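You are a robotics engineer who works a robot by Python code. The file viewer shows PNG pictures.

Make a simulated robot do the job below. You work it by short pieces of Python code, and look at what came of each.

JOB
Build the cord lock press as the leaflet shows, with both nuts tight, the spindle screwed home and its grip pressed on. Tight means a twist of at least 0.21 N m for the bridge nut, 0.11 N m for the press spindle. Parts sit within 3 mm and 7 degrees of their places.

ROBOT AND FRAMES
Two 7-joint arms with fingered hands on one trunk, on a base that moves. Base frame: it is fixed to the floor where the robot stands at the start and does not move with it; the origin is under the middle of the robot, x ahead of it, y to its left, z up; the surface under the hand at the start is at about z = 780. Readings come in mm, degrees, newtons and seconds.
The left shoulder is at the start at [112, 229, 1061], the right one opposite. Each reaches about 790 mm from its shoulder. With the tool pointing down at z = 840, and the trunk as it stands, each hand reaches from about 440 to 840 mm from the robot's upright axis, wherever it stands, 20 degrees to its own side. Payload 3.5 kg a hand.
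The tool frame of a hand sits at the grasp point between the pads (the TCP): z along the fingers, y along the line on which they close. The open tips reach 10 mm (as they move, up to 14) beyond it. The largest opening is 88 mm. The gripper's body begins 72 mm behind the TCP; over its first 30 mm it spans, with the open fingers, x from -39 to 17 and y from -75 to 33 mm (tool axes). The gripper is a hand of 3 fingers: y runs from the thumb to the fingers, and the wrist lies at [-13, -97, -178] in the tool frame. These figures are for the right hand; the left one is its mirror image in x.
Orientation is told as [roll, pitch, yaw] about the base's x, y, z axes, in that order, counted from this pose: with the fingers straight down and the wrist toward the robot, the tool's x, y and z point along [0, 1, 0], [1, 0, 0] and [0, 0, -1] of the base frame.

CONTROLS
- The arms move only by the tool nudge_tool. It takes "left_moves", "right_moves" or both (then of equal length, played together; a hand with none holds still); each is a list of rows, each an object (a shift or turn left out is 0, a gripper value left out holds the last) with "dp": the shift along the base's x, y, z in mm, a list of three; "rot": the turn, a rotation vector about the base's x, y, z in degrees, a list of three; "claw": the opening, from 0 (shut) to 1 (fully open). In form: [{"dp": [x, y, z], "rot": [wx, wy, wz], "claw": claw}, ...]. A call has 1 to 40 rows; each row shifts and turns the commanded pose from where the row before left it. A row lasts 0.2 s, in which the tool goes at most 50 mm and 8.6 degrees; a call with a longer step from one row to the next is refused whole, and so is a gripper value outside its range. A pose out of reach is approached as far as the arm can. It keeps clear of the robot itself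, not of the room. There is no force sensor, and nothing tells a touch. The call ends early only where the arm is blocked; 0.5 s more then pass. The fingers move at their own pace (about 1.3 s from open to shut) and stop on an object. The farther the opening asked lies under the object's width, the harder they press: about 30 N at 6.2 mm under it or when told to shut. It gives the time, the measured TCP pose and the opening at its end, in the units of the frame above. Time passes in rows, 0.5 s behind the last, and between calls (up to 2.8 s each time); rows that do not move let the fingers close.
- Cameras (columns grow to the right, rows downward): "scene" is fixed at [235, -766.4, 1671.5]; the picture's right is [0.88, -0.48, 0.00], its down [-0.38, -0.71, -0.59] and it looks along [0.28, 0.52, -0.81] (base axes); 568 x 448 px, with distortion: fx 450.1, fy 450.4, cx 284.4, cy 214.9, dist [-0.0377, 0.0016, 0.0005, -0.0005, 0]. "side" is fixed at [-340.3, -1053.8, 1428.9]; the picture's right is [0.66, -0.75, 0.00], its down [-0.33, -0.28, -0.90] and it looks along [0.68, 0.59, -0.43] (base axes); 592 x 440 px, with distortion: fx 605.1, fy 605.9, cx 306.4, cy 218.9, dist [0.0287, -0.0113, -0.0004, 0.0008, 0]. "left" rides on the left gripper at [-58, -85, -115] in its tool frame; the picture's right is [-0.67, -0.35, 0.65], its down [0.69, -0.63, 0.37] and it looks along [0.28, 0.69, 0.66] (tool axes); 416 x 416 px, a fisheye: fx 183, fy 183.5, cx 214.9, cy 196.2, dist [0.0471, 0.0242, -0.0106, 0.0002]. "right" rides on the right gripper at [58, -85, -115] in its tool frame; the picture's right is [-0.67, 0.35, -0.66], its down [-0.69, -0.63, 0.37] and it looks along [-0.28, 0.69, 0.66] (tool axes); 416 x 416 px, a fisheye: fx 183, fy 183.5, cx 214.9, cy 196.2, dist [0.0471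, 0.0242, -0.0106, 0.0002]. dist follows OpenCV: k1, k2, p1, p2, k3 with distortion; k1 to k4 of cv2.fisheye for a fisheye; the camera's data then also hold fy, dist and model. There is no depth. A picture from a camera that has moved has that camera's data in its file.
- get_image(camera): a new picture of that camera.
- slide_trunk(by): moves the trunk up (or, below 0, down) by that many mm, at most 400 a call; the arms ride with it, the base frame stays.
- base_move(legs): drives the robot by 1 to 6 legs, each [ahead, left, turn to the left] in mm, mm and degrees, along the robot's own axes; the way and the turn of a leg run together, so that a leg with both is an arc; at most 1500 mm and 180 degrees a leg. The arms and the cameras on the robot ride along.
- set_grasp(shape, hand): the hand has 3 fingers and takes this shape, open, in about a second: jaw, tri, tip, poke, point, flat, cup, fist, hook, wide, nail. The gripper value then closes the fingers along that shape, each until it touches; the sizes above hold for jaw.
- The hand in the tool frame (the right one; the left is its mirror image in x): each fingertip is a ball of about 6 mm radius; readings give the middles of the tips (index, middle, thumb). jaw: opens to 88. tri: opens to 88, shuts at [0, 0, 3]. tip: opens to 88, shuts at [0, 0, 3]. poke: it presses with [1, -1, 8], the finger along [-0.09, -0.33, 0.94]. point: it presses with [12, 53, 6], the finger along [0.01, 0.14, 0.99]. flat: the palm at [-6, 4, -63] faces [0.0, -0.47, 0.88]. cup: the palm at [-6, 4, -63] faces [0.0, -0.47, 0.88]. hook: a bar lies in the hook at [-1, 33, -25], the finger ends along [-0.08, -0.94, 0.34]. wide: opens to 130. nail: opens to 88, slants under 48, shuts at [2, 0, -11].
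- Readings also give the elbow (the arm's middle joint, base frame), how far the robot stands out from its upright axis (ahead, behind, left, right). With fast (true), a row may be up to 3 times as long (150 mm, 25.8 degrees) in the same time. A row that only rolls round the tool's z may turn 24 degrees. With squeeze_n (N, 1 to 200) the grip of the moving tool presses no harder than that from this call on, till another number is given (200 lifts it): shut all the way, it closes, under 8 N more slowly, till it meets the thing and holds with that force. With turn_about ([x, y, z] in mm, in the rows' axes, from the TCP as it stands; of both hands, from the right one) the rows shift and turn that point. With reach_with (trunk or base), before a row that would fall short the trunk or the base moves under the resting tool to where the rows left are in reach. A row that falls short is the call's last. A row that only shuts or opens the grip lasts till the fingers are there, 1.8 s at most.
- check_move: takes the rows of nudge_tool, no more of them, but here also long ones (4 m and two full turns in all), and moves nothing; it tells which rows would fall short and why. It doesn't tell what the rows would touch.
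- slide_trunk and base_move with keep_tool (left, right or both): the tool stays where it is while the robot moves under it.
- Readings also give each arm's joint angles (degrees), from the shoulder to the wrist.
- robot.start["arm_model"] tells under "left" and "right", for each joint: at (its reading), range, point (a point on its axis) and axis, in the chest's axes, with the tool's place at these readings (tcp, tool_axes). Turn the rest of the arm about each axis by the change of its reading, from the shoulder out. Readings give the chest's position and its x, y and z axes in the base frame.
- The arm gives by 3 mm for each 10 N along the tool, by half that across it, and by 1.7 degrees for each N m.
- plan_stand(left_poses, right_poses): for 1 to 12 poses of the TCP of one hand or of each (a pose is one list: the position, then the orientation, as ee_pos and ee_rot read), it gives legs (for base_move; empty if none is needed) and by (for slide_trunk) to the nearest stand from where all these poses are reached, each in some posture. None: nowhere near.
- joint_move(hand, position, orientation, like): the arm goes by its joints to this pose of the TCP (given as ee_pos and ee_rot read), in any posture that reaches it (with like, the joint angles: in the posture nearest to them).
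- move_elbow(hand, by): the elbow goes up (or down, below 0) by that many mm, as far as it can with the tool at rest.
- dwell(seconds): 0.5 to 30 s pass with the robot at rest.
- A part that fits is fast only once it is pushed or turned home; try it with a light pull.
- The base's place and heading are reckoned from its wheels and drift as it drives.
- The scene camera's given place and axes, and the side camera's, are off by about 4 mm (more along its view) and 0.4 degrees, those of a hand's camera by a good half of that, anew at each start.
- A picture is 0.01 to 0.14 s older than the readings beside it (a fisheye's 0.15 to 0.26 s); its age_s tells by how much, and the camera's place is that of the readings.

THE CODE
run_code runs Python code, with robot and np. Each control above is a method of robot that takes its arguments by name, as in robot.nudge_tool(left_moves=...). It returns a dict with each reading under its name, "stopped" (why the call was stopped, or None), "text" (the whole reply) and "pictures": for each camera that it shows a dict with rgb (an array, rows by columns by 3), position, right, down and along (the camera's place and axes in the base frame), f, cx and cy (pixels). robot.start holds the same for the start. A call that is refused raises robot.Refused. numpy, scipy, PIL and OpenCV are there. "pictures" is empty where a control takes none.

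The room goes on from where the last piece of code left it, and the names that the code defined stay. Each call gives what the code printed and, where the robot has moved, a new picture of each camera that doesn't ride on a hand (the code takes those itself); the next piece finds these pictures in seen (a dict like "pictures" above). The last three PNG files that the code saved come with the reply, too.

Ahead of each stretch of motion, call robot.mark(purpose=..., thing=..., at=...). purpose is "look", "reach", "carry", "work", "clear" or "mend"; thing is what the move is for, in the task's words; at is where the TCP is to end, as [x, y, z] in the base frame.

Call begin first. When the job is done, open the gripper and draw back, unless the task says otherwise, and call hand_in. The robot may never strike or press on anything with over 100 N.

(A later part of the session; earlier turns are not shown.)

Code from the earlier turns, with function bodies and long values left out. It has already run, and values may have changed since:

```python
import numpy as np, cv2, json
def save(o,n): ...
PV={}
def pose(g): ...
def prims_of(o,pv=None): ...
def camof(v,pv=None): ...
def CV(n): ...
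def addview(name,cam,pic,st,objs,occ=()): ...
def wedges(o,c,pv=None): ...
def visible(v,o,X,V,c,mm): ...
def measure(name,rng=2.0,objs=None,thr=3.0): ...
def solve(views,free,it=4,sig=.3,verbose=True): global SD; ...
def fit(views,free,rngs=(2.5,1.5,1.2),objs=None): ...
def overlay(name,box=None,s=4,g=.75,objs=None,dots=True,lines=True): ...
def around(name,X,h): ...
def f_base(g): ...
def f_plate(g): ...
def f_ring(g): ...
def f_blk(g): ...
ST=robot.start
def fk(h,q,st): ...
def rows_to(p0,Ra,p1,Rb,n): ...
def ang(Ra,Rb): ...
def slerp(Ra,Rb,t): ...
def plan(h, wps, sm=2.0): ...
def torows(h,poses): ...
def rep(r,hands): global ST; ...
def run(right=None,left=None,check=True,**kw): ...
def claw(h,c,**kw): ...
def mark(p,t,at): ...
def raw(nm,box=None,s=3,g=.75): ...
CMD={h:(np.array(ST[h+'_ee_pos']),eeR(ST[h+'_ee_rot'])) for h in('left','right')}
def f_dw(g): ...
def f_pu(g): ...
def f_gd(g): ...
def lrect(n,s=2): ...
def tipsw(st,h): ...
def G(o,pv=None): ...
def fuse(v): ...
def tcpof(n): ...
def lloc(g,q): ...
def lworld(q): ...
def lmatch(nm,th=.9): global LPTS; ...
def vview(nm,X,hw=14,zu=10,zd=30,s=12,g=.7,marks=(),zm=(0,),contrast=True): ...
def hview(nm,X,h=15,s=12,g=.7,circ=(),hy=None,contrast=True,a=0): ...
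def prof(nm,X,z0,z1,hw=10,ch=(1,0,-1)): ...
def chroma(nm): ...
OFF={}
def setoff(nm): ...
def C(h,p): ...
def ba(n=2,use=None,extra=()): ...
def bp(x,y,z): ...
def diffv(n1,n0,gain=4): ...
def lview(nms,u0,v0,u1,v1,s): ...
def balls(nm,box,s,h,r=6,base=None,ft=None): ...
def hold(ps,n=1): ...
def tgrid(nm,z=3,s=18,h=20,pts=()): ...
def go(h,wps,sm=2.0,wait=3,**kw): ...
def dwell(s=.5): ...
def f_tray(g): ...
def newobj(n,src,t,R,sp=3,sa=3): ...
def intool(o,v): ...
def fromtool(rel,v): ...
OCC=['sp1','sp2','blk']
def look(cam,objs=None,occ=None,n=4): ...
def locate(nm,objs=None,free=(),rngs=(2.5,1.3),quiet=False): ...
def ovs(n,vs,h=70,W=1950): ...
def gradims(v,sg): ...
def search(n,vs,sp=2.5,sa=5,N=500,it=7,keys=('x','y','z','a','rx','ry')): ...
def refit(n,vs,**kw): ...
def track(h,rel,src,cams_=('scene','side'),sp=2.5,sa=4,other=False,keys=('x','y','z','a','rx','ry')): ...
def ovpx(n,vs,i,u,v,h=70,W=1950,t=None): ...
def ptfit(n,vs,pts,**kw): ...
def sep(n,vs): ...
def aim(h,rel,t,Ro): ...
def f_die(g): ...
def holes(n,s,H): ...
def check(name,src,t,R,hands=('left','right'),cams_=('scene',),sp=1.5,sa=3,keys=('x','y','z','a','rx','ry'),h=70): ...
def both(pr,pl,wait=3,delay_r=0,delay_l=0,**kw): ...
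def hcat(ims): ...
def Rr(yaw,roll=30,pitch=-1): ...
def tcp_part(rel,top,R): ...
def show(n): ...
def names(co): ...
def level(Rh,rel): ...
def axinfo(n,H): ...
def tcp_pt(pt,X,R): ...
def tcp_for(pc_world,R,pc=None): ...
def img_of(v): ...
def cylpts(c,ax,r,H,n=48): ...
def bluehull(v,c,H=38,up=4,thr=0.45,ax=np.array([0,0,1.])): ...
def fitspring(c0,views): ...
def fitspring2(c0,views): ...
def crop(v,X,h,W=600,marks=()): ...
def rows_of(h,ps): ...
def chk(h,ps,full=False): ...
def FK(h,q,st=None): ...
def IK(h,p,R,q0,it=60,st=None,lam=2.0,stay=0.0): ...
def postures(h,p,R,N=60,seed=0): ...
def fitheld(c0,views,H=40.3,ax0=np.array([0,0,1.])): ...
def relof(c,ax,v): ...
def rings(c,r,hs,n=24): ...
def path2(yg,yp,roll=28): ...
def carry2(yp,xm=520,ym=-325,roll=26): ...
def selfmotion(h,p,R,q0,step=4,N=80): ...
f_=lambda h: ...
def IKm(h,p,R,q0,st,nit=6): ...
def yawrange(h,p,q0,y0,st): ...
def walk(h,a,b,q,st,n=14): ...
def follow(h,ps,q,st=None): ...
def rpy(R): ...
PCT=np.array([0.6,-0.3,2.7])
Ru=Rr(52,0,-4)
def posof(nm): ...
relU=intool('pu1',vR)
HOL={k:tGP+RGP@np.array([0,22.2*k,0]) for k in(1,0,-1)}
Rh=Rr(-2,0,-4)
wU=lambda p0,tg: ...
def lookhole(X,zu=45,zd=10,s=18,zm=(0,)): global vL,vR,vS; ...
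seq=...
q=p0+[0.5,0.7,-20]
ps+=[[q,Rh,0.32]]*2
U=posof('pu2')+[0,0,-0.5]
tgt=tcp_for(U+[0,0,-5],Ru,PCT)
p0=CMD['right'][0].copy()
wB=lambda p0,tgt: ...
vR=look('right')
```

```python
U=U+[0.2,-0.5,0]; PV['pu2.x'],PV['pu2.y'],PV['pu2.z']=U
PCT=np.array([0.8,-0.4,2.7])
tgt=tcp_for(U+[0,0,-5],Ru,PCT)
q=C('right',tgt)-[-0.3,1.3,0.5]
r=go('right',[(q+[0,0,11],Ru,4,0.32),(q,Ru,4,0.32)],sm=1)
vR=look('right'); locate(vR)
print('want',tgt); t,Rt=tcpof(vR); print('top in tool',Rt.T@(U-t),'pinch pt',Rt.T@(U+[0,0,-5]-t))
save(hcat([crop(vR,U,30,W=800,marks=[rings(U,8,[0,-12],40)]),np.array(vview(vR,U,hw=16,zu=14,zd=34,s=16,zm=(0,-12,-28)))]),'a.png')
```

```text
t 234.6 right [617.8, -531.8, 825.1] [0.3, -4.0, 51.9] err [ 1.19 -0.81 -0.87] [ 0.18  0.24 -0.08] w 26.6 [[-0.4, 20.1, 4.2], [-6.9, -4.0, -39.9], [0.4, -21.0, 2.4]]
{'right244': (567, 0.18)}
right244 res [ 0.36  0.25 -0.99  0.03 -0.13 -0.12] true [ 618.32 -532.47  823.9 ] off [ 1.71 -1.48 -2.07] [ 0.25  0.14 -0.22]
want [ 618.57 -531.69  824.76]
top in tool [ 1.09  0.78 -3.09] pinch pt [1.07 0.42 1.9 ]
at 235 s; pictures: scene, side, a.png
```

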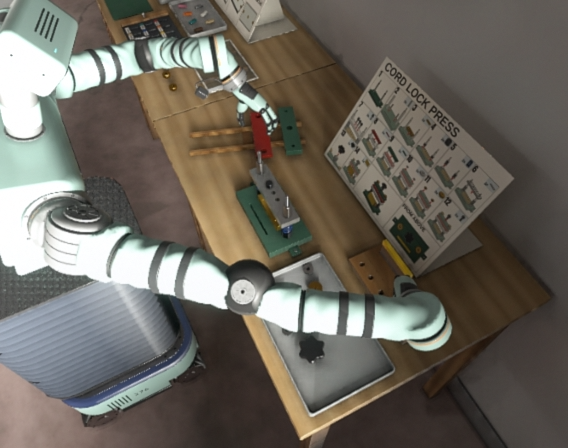

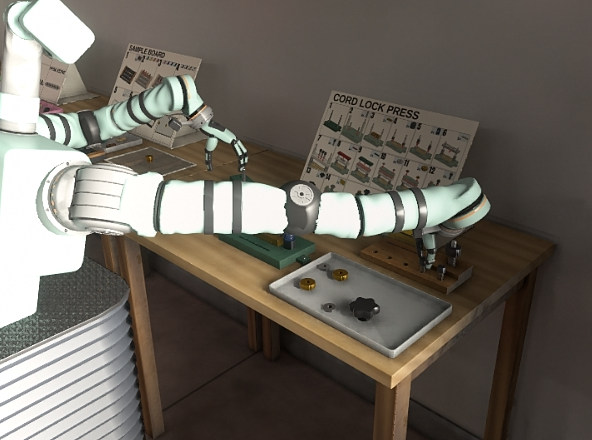

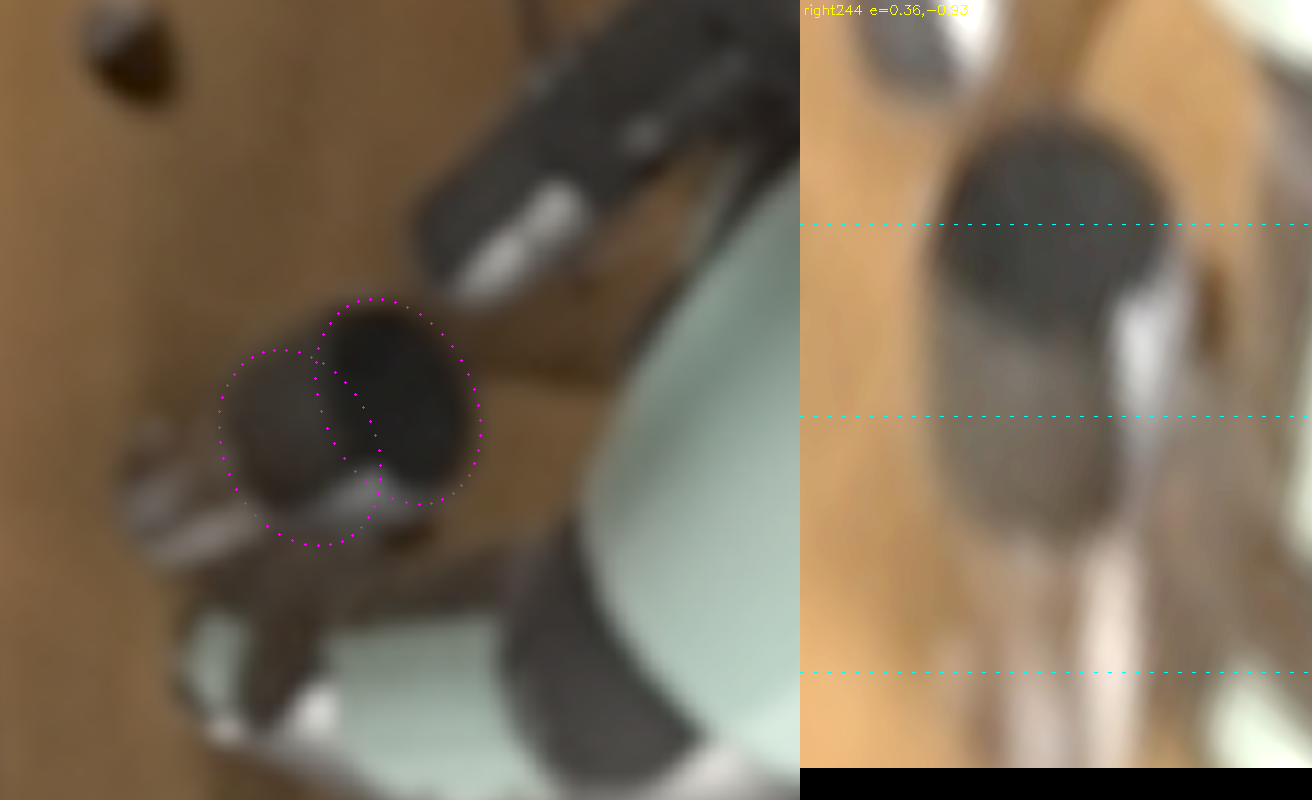

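```python
p=CMD['right'][0]+Ru@np.array([0.2,0.6,0])
r=run(right=[[p,Ru,0.32],[p,Ru,0.06],[p,Ru,0.06],[p,Ru,0.06]],squeeze_n=7)
OCC.remove('pu2')
vR=look('right'); locate(vR); relU=intool('pu2',vR); print(relU[0])
tips=np.array(ST['right_fingertips']); d=tips[0][1]-tips[2][1]; assert 22<d<27
save(crop(vR,U,30,W=600,marks=[rings(U,8,[0,-12],40)]),'b.png')
OFF['right']=(np.array([0.0,0.0,0.2]),OFF['right'][1])
tg=tcp_part(relU,HOL[-1]+[0,0,40+5],Rh)
mark('carry','second punch into the grey plate',tcp_part(relU,HOL[-1]+[0,0,12],Rh))
p0=CMD['right'][0].copy()
wU=lambda p0,tg,Ru:[(p0+[0,0,20],Ru,5),(p0+[-4,6,62],Ru,18),(np.array([566,-300,968.]),Rr(18,0,-4),34),(np.array([540,-222,966.]),Rr(3,0,-4),26),(C('right',tg+[0,0,16]),Rh,16),(C('right',tg),Rh,7)]
r=go('right',wU(p0,tg,Ru))
print(ST['right_joint angles'])
lookhole(HOL[-1],zu=50,zd=8,s=18,zm=(0,45))
```

```text
t 236.5 right [617.8, -531.9, 824.9] [0.3, -4.0, 51.9] err [ 0.98 -1.51 -1.11] [ 0.18  0.24 -0.08] w 17.0 [[-0.2, 11.9, 2.7], [-6.3, -2.8, -46.3], [-0.8, -12.4, 2.4]]
{'right245': (568, 0.18)}
right245 res [ 0.33  0.29 -0.94  0.02 -0.12 -0.12] true [ 618.34 -532.53  823.8 ] off [ 1.52 -2.13 -2.21] [ 0.23  0.15 -0.22]
[ 1.15  0.82 -3.19]
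t 242.0 right [513.8, -215.9, 919.8] [0.1, -3.6, -1.8] err [-0.26  0.32 -0.56] [0.11 0.4  0.21] w 16.0 [[0.8, 11.1, 3.4], [-6.8, -2.8, -48.8], [-0.8, -12.4, 2.4]]
[76.6, 78.6, -43.7, 132.2, 92.3, -103.9, 105.1]
true [ 514.09 -215.54  920.19] off [ 0.03  0.68 -0.17] [0.08 0.36 0.23]
true [563.84  -8.44 905.72] off [-0.16  1.56  2.72] [ 0.09 -0.14  0.18]
[ 514.09 -215.54  920.19]
at 242 s; pictures: scene, side, b.png, a.png
```

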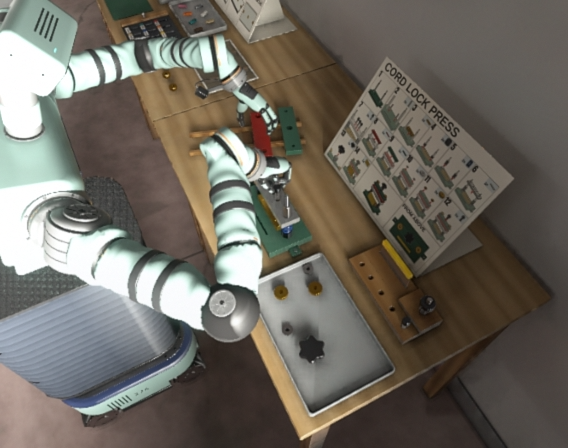

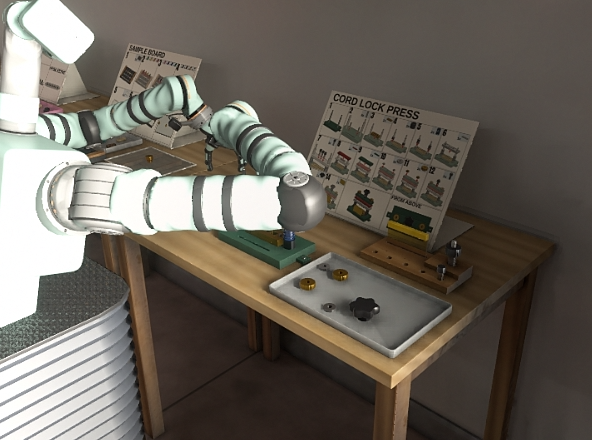

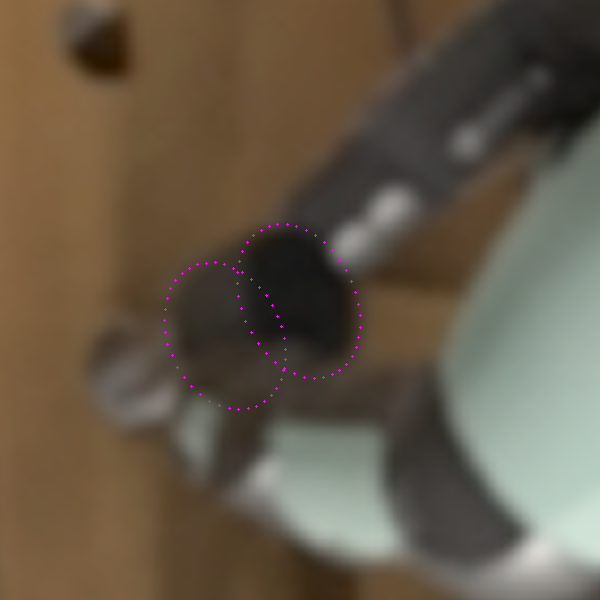

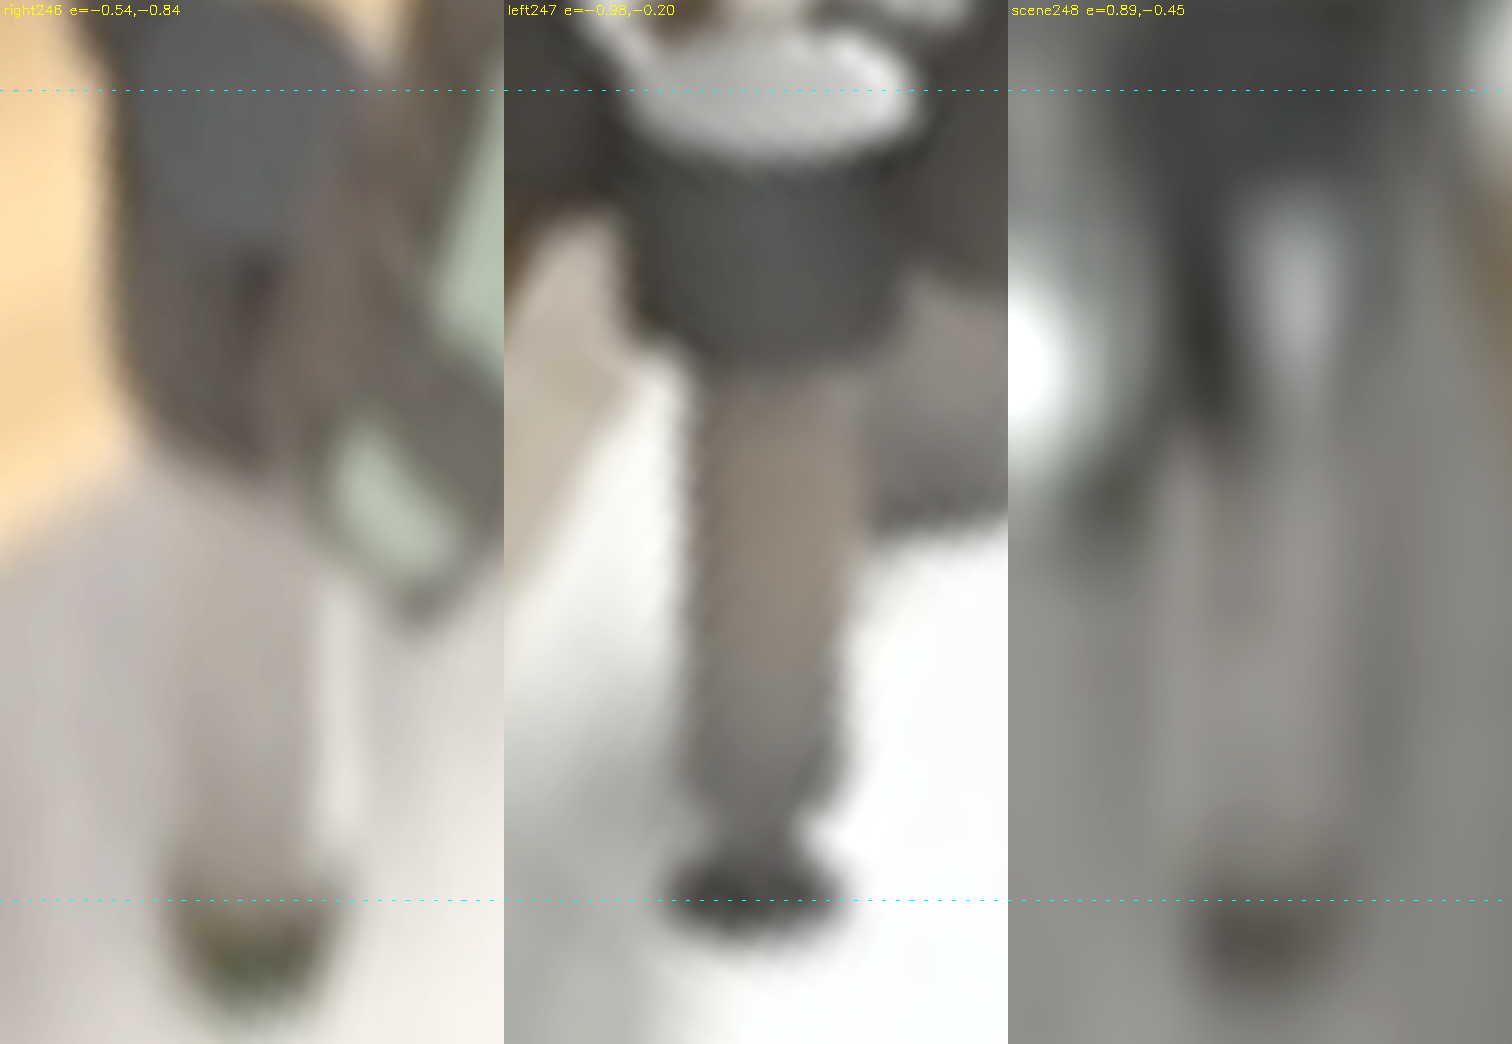

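```python
p0=CMD['right'][0].copy()
seq=[[0,0,-1.8],[0,0,-3.5],[0,-0.05,-4.6],[0.05,-0.1,-5.2],[0.2,-0.15,-5.7],[0.35,-0.2,-6.2],[0.45,-0.2,-6.8],[0.5,-0.2,-7.8]]
r=run(right=hold([[p0+s_,Rh,None] for s_ in seq],3))
lookhole(HOL[-1],zu=45,zd=10,zm=(0,40))
```

```text
t 244.3 right [514.0, -216.9, 912.1] [-0.1, -3.9, -2.3] err [-0.56 -0.48 -0.46] [-0.1   0.1  -0.31] w 16.0 [[0.8, 11.1, 3.4], [-7.0, -1.5, -50.2], [-0.8, -12.4, 2.4]]
true [ 514.62 -216.7   912.61] off [ 0.06 -0.28  0.05] [-0.11 -0.02 -0.27]
true [563.89  -8.41 905.71] off [-0.11  1.59  2.71] [ 0.09 -0.12  0.19]
[ 514.62 -216.7   912.61]
at 244 s; pictures: scene, side, a.png
```

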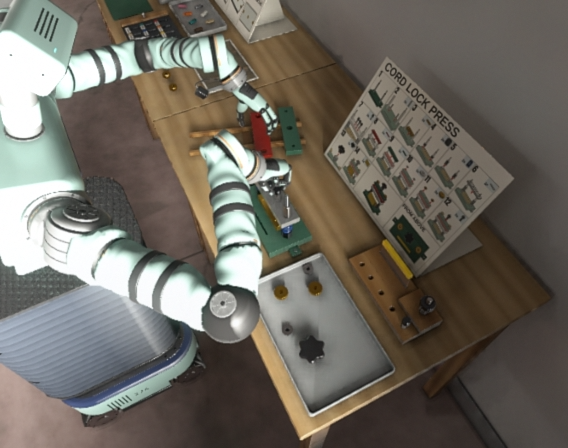

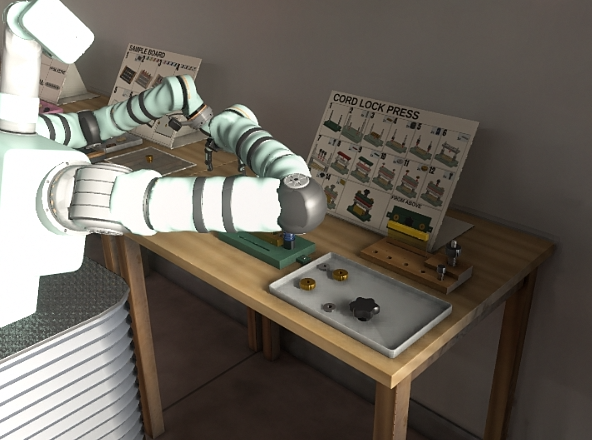

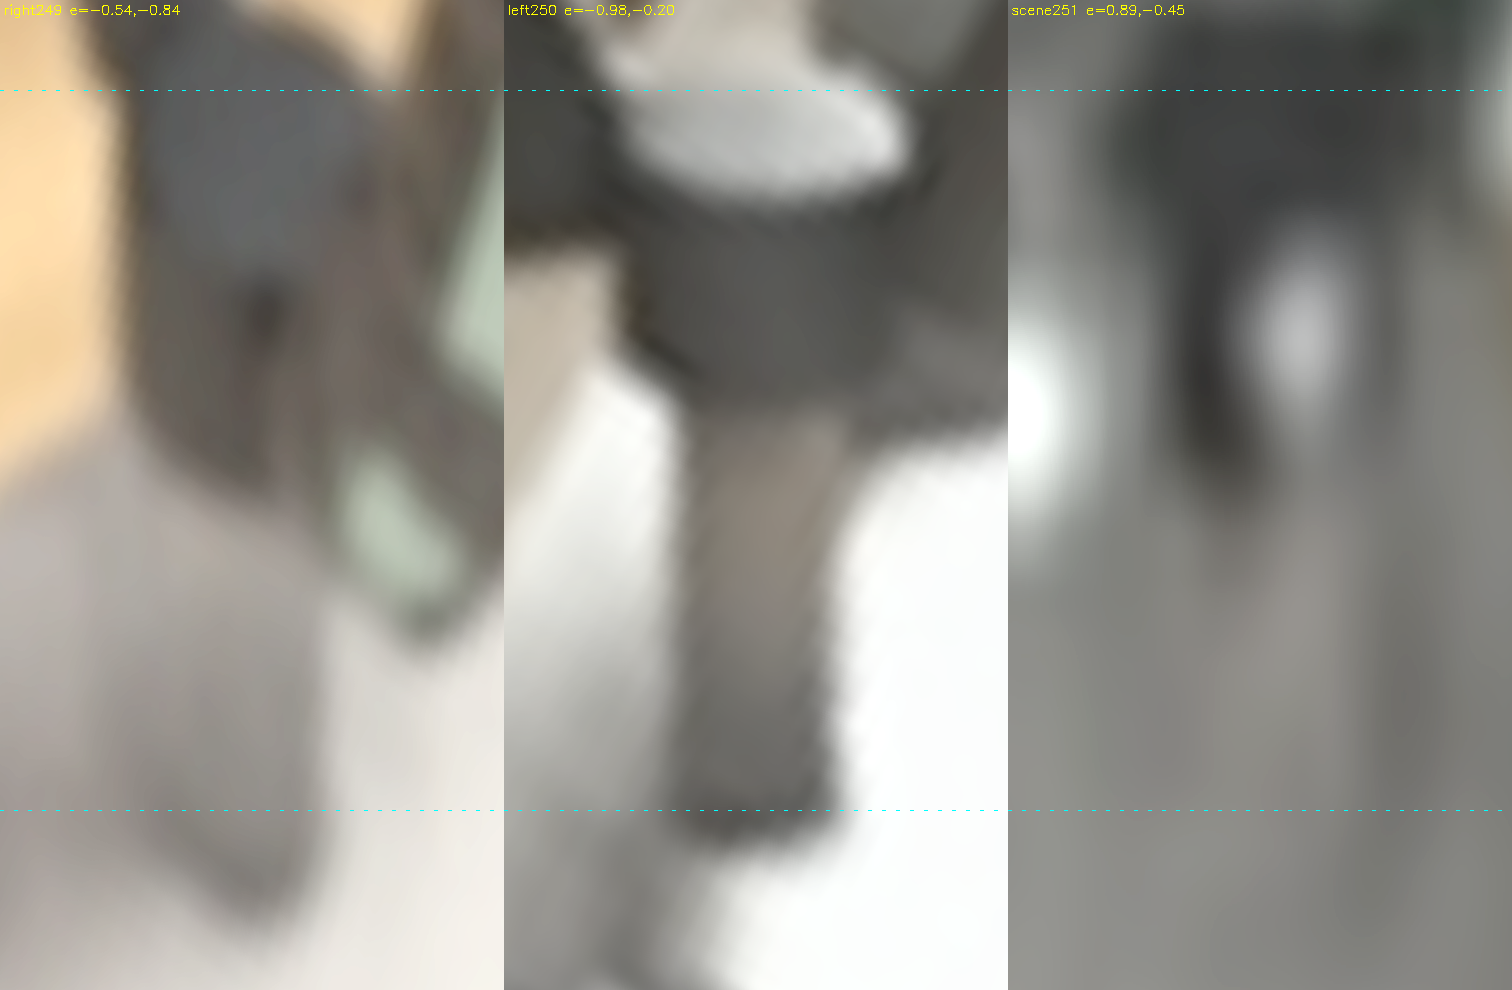

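```python
p0=CMD['right'][0].copy(); q=p0+[0,0.3,-23]
ps=plan('right',[(q,Rh,4.5)],sm=0.7)
ps=hold(ps,1); ps+=[[q,Rh,0.32]]*2
r=run(right=ps)
lookhole(HOL[-1],zu=30,zd=12,zm=(0,12))
PV['pu2.x'],PV['pu2.y'],PV['pu2.z']=HOL[-1]+[0,0,12]; OCC.append('pu2')
U=posof('pu3')+[0.1,-0.3,-0.5]
p0=CMD['right'][0].copy()
for yw in(-50,-40):
    Ru3=Rr(yw,0,-4); tgt=tcp_for(U+[0,0,-5],Ru3,PCT); tg=tcp_part(relU,HOL[0]+[0,0,45],Rh)
    w=[(p0+[0,0,22],Rh,22,0.32),(np.array([530,-222,962.]),Rh,34,0.32),(np.array([560,-300,968.]),Rr(-10,0,-4),44,0.32),(C('right',tgt+[-8,20,62]),Ru3,44,0.32),(C('right',tgt),Ru3,30,0.32),(C('right',tgt+[-4,6,62]),Ru3,30),(np.array([566,-300,968.]),Rr(-10,0,-4),44),(np.array([535,-205,966.]),Rh,40),(C('right',tg-[0,0,33]),Rh,30)]
    ps=plan('right',w,sm=0.5); print(yw,len(ps),chk('right',ps))
```

```text
t 247.3 right [514.7, -216.3, 888.8] [-0.1, -3.9, -2.3] err [ 0.14 -0.18 -0.76] [-0.1   0.1  -0.31] w 30.2 [[-0.6, 19.8, 3.5], [-8.2, -3.6, -40.0], [-0.3, -20.3, 1.4]]
true [ 514.89 -216.04  888.6 ] off [ 0.33  0.09 -0.96] [-0.11 -0.03 -0.26]
true [563.91  -8.43 905.64] off [-0.09  1.57  2.64] [ 0.08 -0.13  0.18]
[ 514.89 -216.04  888.6 ]
-50 28 every row is in reach
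-40 28 every row is in reach
at 247 s; pictures: scene, side, a.png
```

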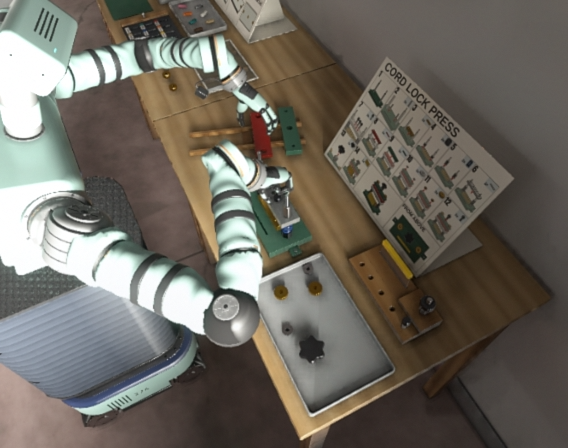

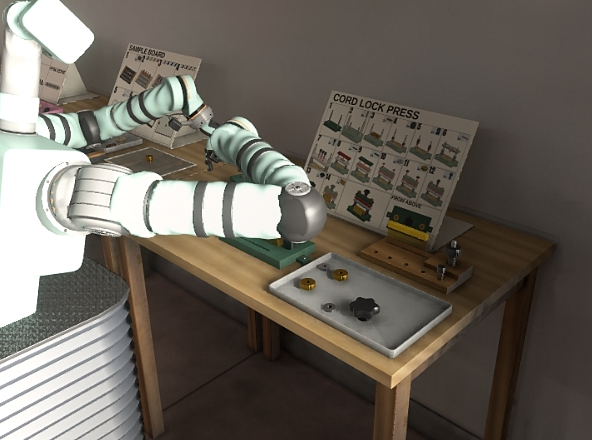

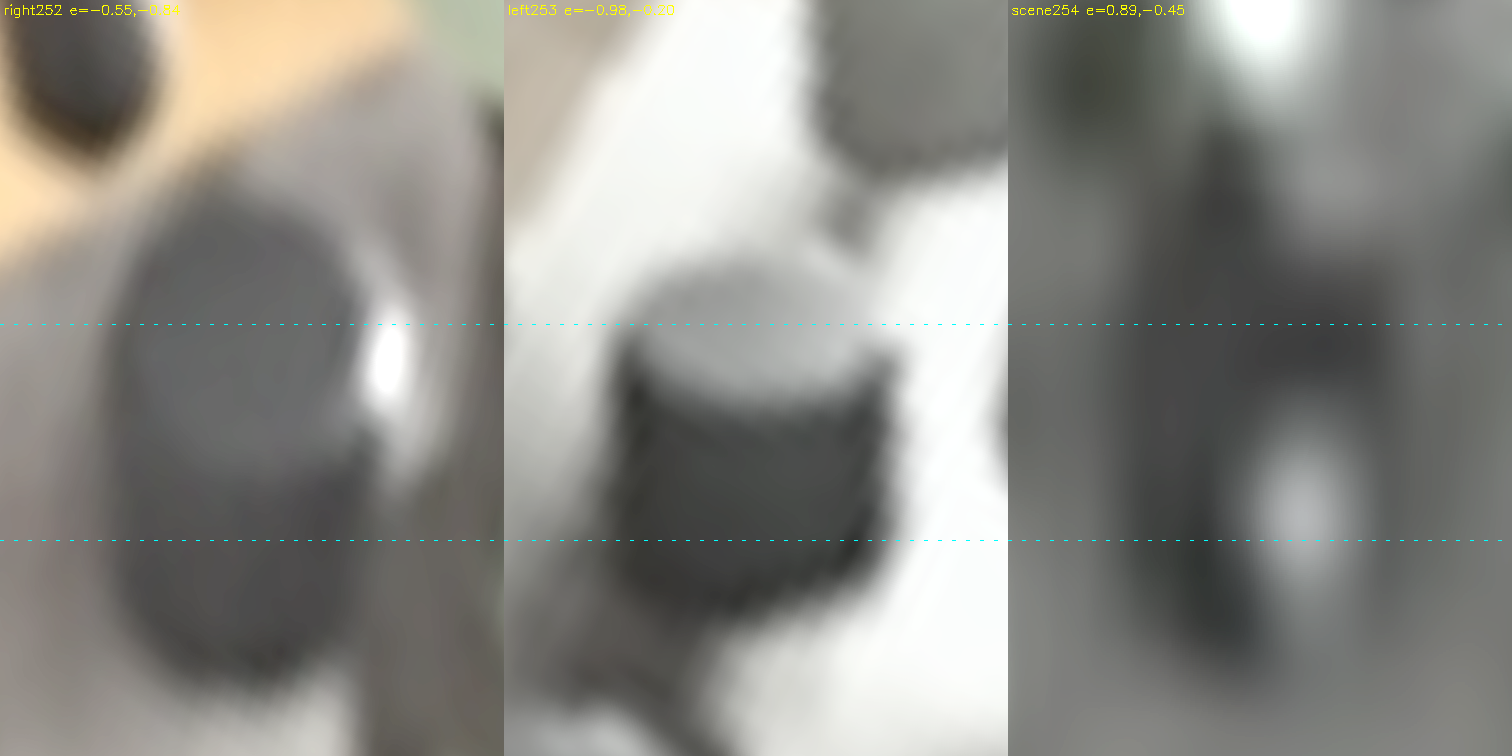

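```python
Ru3=Rr(-50,0,-4); tgt=tcp_for(U+[0,0,-5],Ru3,PCT)
mark('reach','third punch',tgt)
OFF['right']=(np.array([0.0,0.5,-1.0]),OFF['right'][1])
r=go('right',[(p0+[0,0,22],Rh,12,0.32),(np.array([530,-222,964.]),Rh,28,0.32),(np.array([560,-300,970.]),Rr(-10,0,-4),36,0.32),(C('right',tgt+[-8,20,62]),Ru3,38,0.32),(C('right',tgt+[0,0,20]),Ru3,13,0.32)])
vR=look('right'); locate(vR); print('want',tgt+[0,0,20],ST['right_joint angles'])
save(hcat([crop(vR,U,40,W=800,marks=[rings(U,8,[0,-12],40)]),np.array(vview(vR,U,hw=16,zu=14,zd=34,s=16,zm=(0,-12,-28)))]),'a.png')
save(overlay(vR,s=4),'b.png')
```

```text
t 251.8 right [614.9, -572.7, 845.0] [-0.3, -3.9, -50.1] err [-0.69  1.53 -0.98] [-0.12  0.29 -0.12] w 30.0 [[-0.6, 19.8, 3.5], [-8.2, -3.6, -40.0], [-0.2, -21.1, 2.2]]
{'right255': (57, 0.59)}
right255 res [-0.95  0.35  0.81  0.04  0.03 -0.06] true [ 615.28 -572.63  846.02] off [-0.31  1.6   0.04] [-0.1   0.2  -0.15]
want [ 615.59 -573.73  844.98] [60.7, 84.5, -43.4, 77.9, 75.8, -80.8, 89.6]
at 252 s; pictures: scene, side, a.png, b.png
```

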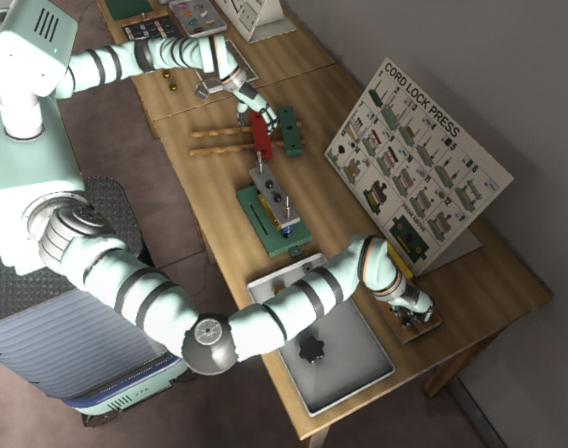

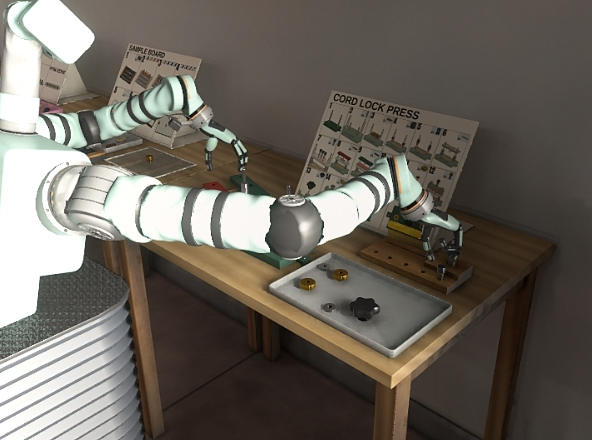

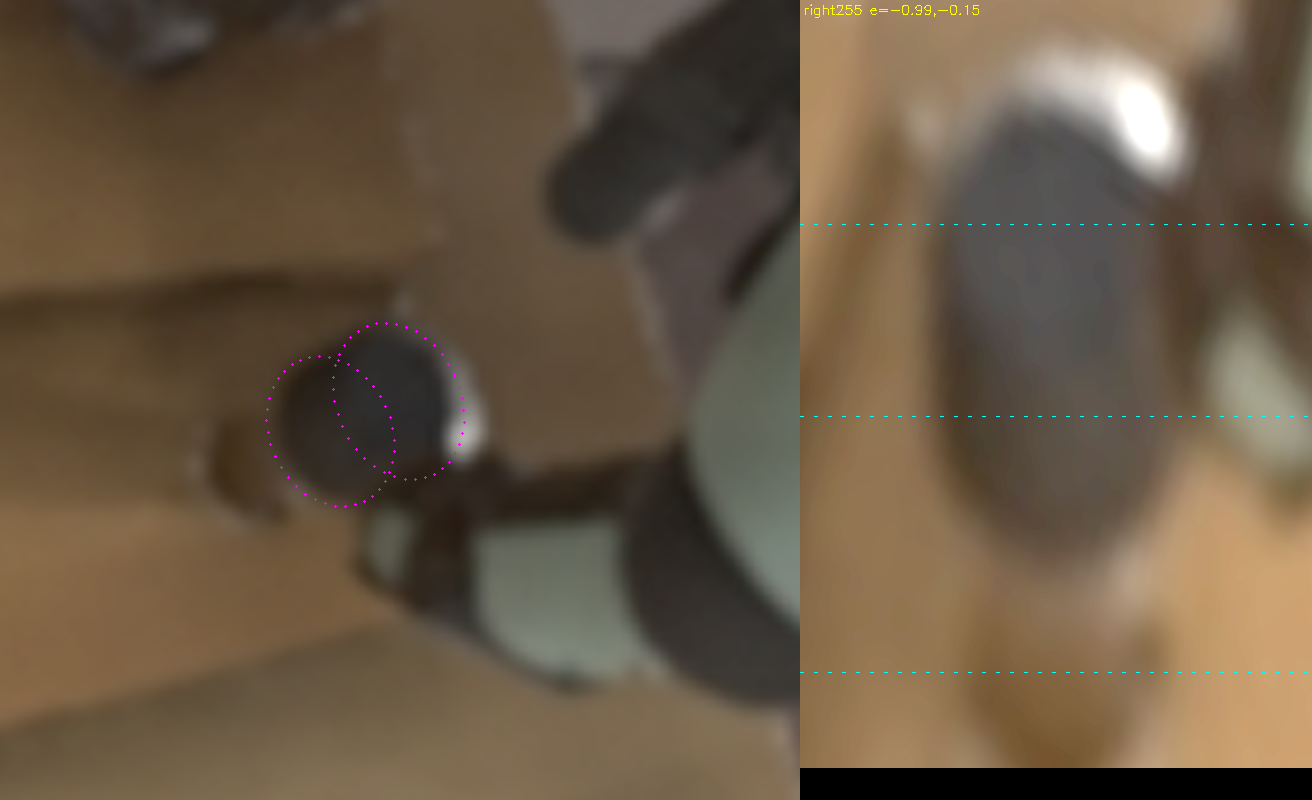

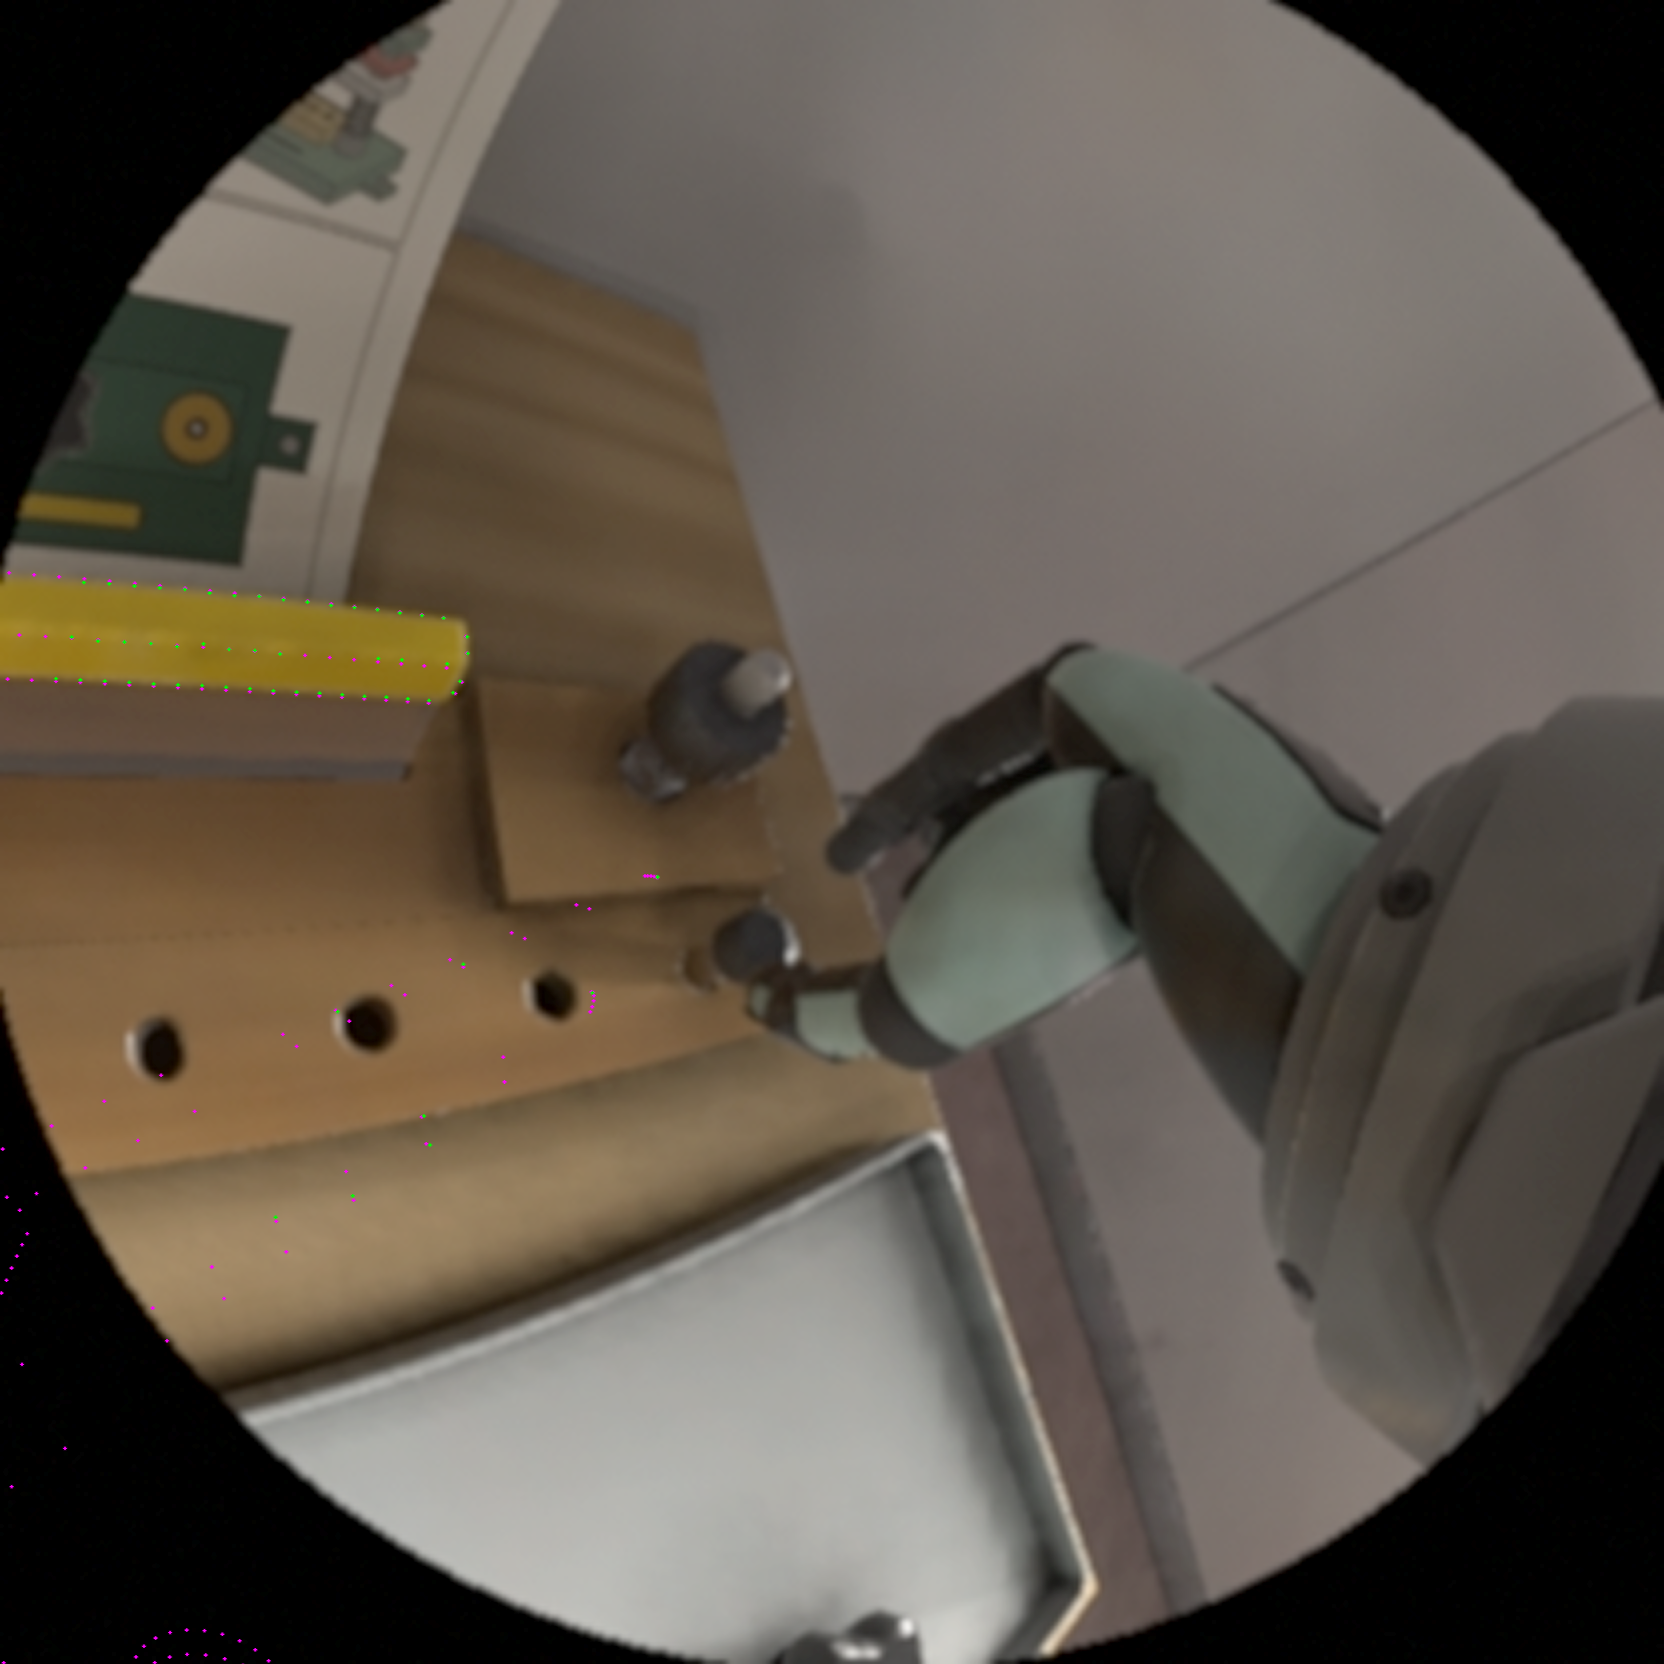

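```python
vR=look('right',objs=['guard'],occ=[]); locate(vR)
q=C('right',tgt)-[0.0,-0.3,0.0]
r=go('right',[(q,Ru3,5,0.32)],sm=1)
vR=look('right',objs=['guard'],occ=[]); locate(vR)
print('want',tgt); t,Rt=tcpof(vR); print('top in tool',Rt.T@(U-t),'pinch pt',Rt.T@(U+[0,0,-5]-t))
def fixcrop(v,box=(165,200,235,270),s=11): return np.array(raw(v,box=box,s=s))
save(hcat([crop(vR,U,30,W=700,marks=[rings(U,8,[0,-12],40)]),np.array(vview(vR,U,hw=16,zu=14,zd=30,s=16,zm=(0,-12,-28)))]),'a.png')
save(hcat([fixcrop(vR,s=9),fixcrop('right244',s=9),fixcrop('right216',s=9)]),'b.png')
```

```text
{'right256': (49, 0.5)}
right256 res [-1.1   0.33  1.13  0.06 -0.    0.05] true [ 615.14 -572.66  846.35] off [-0.46  1.58  0.36] [-0.08  0.16 -0.03]
t 253.8 right [616.2, -575.9, 823.3] [-0.3, -3.9, -50.1] err [ 0.15 -0.89 -1.32] [-0.12  0.29 -0.12] w 30.0 [[-0.6, 19.8, 3.5], [-8.2, -3.6, -40.0], [-0.2, -21.1, 2.2]]
{'right257': (47, 0.3)}
right257 res [-0.34  1.4   1.68  0.07 -0.02  0.06] true [ 616.04 -573.88  824.48] off [-0.01  1.13 -0.14] [-0.    0.19 -0.08]
want [ 615.59 -573.73  824.98]
top in tool [ 0.54 -0.42 -2.82] pinch pt [ 0.55 -0.76  2.17]
at 254 s; pictures: scene, side, a.png, b.png
```

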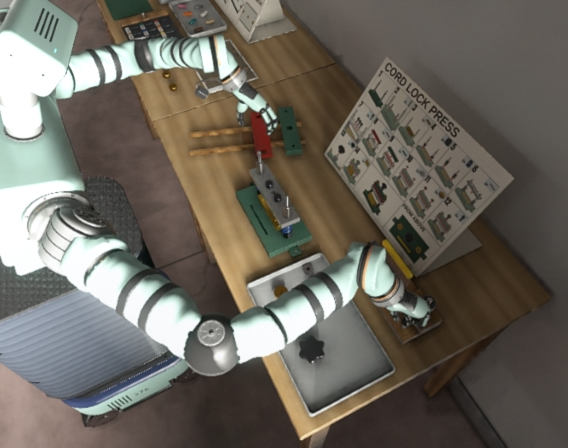

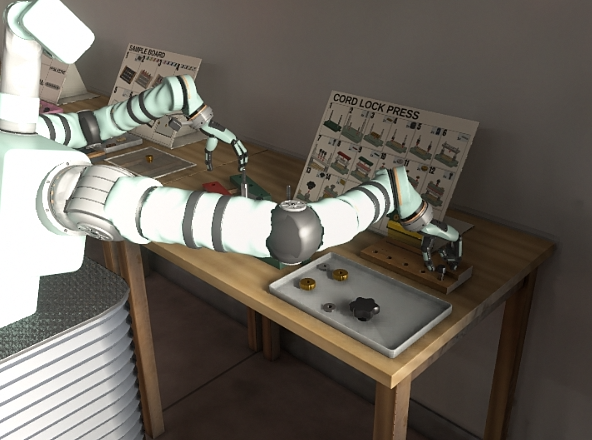

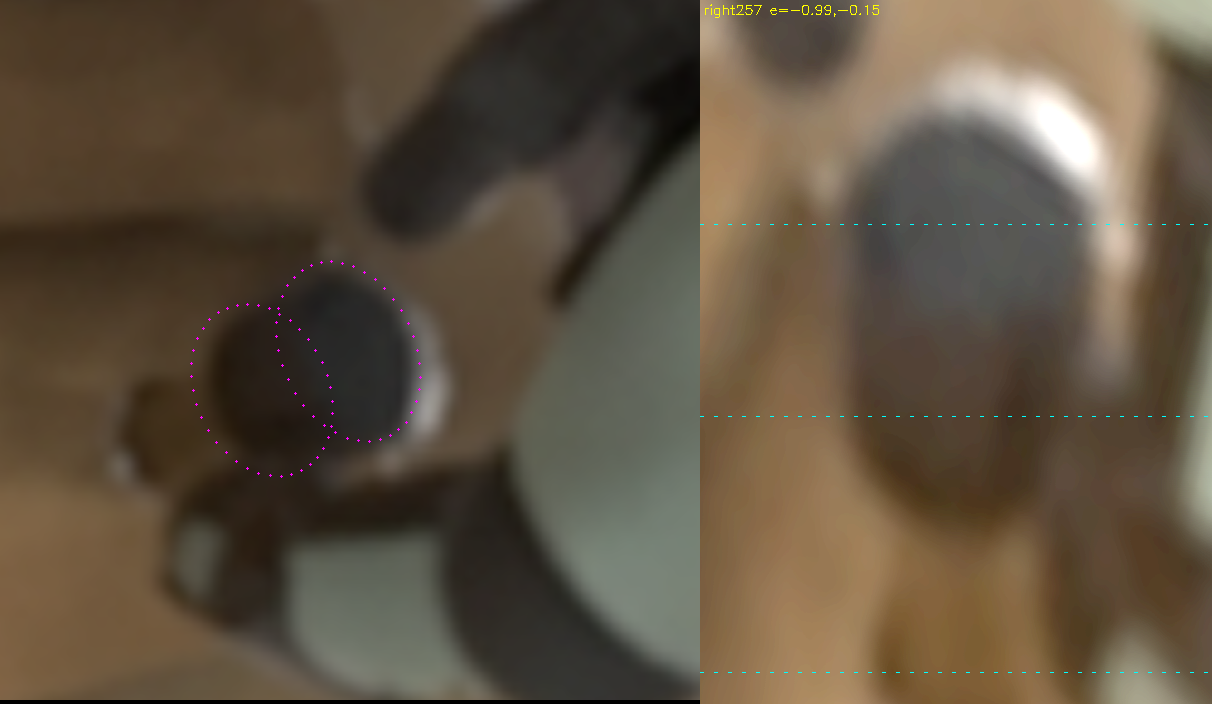

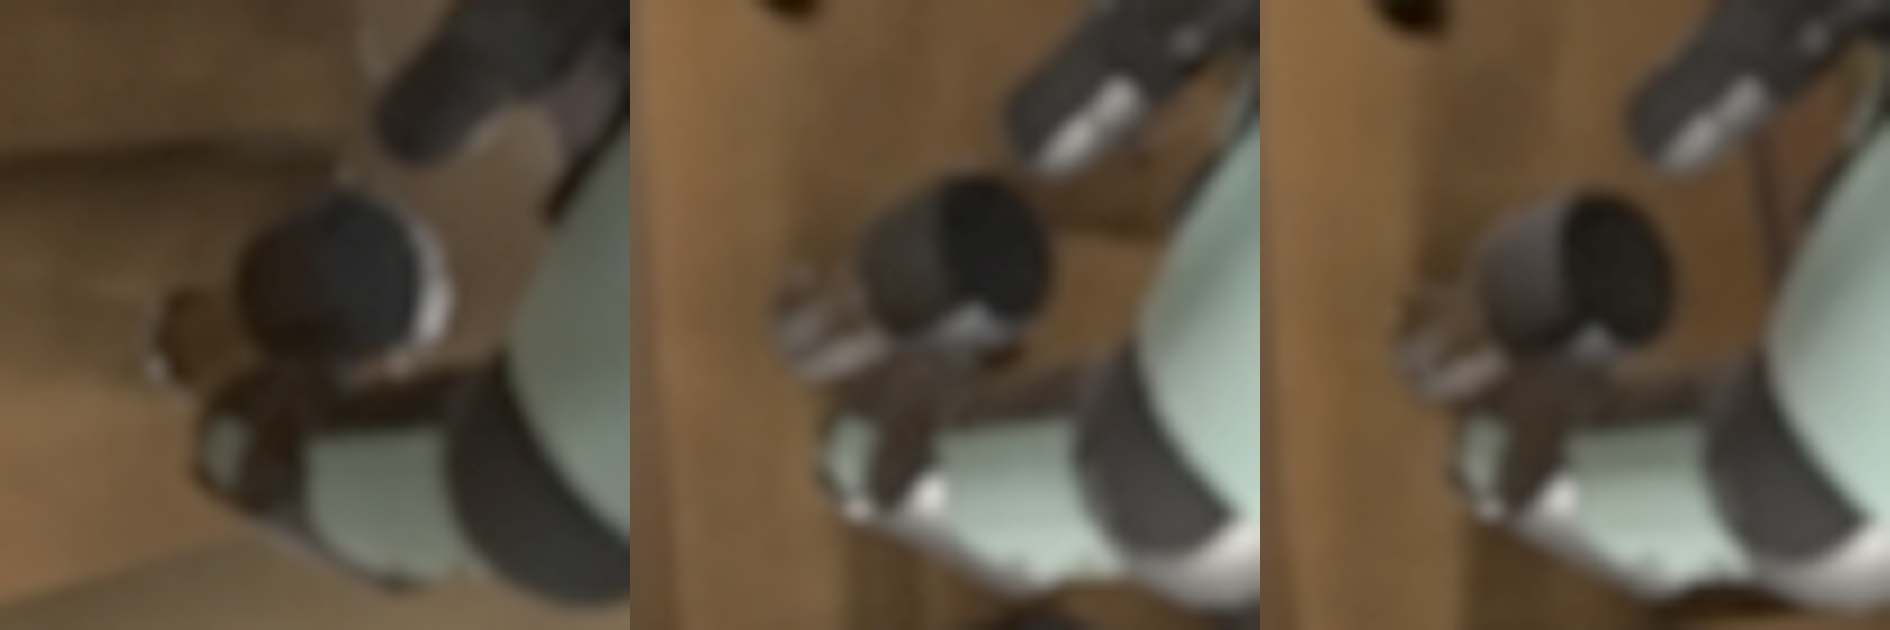

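```python
p=CMD['right'][0]+Ru3@np.array([-1.45,0.1,0])
r=run(right=[[p,Ru3,0.32]]*3)
vR=look('right',objs=['guard'],occ=[]); locate(vR)
save(hcat([fixcrop(vR,s=9),fixcrop('right244',s=9),fixcrop('right257',s=9)]),'b.png')
```

```text
t 254.5 right [615.7, -576.5, 823.6] [-0.3, -3.9, -50.1] err [ 0.7  -0.48 -1.03] [-0.12  0.29 -0.12] w 30.0 [[-0.6, 19.8, 3.5], [-8.2, -3.6, -40.0], [-0.2, -21.1, 2.2]]
{'right258': (47, 0.27)}
right258 res [-0.95  1.13  1.26  0.06 -0.02  0.07] true [ 615.17 -575.19  824.25] off [ 0.16  0.83 -0.37] [-0.06  0.16 -0.02]
at 255 s; pictures: scene, side, b.png
```

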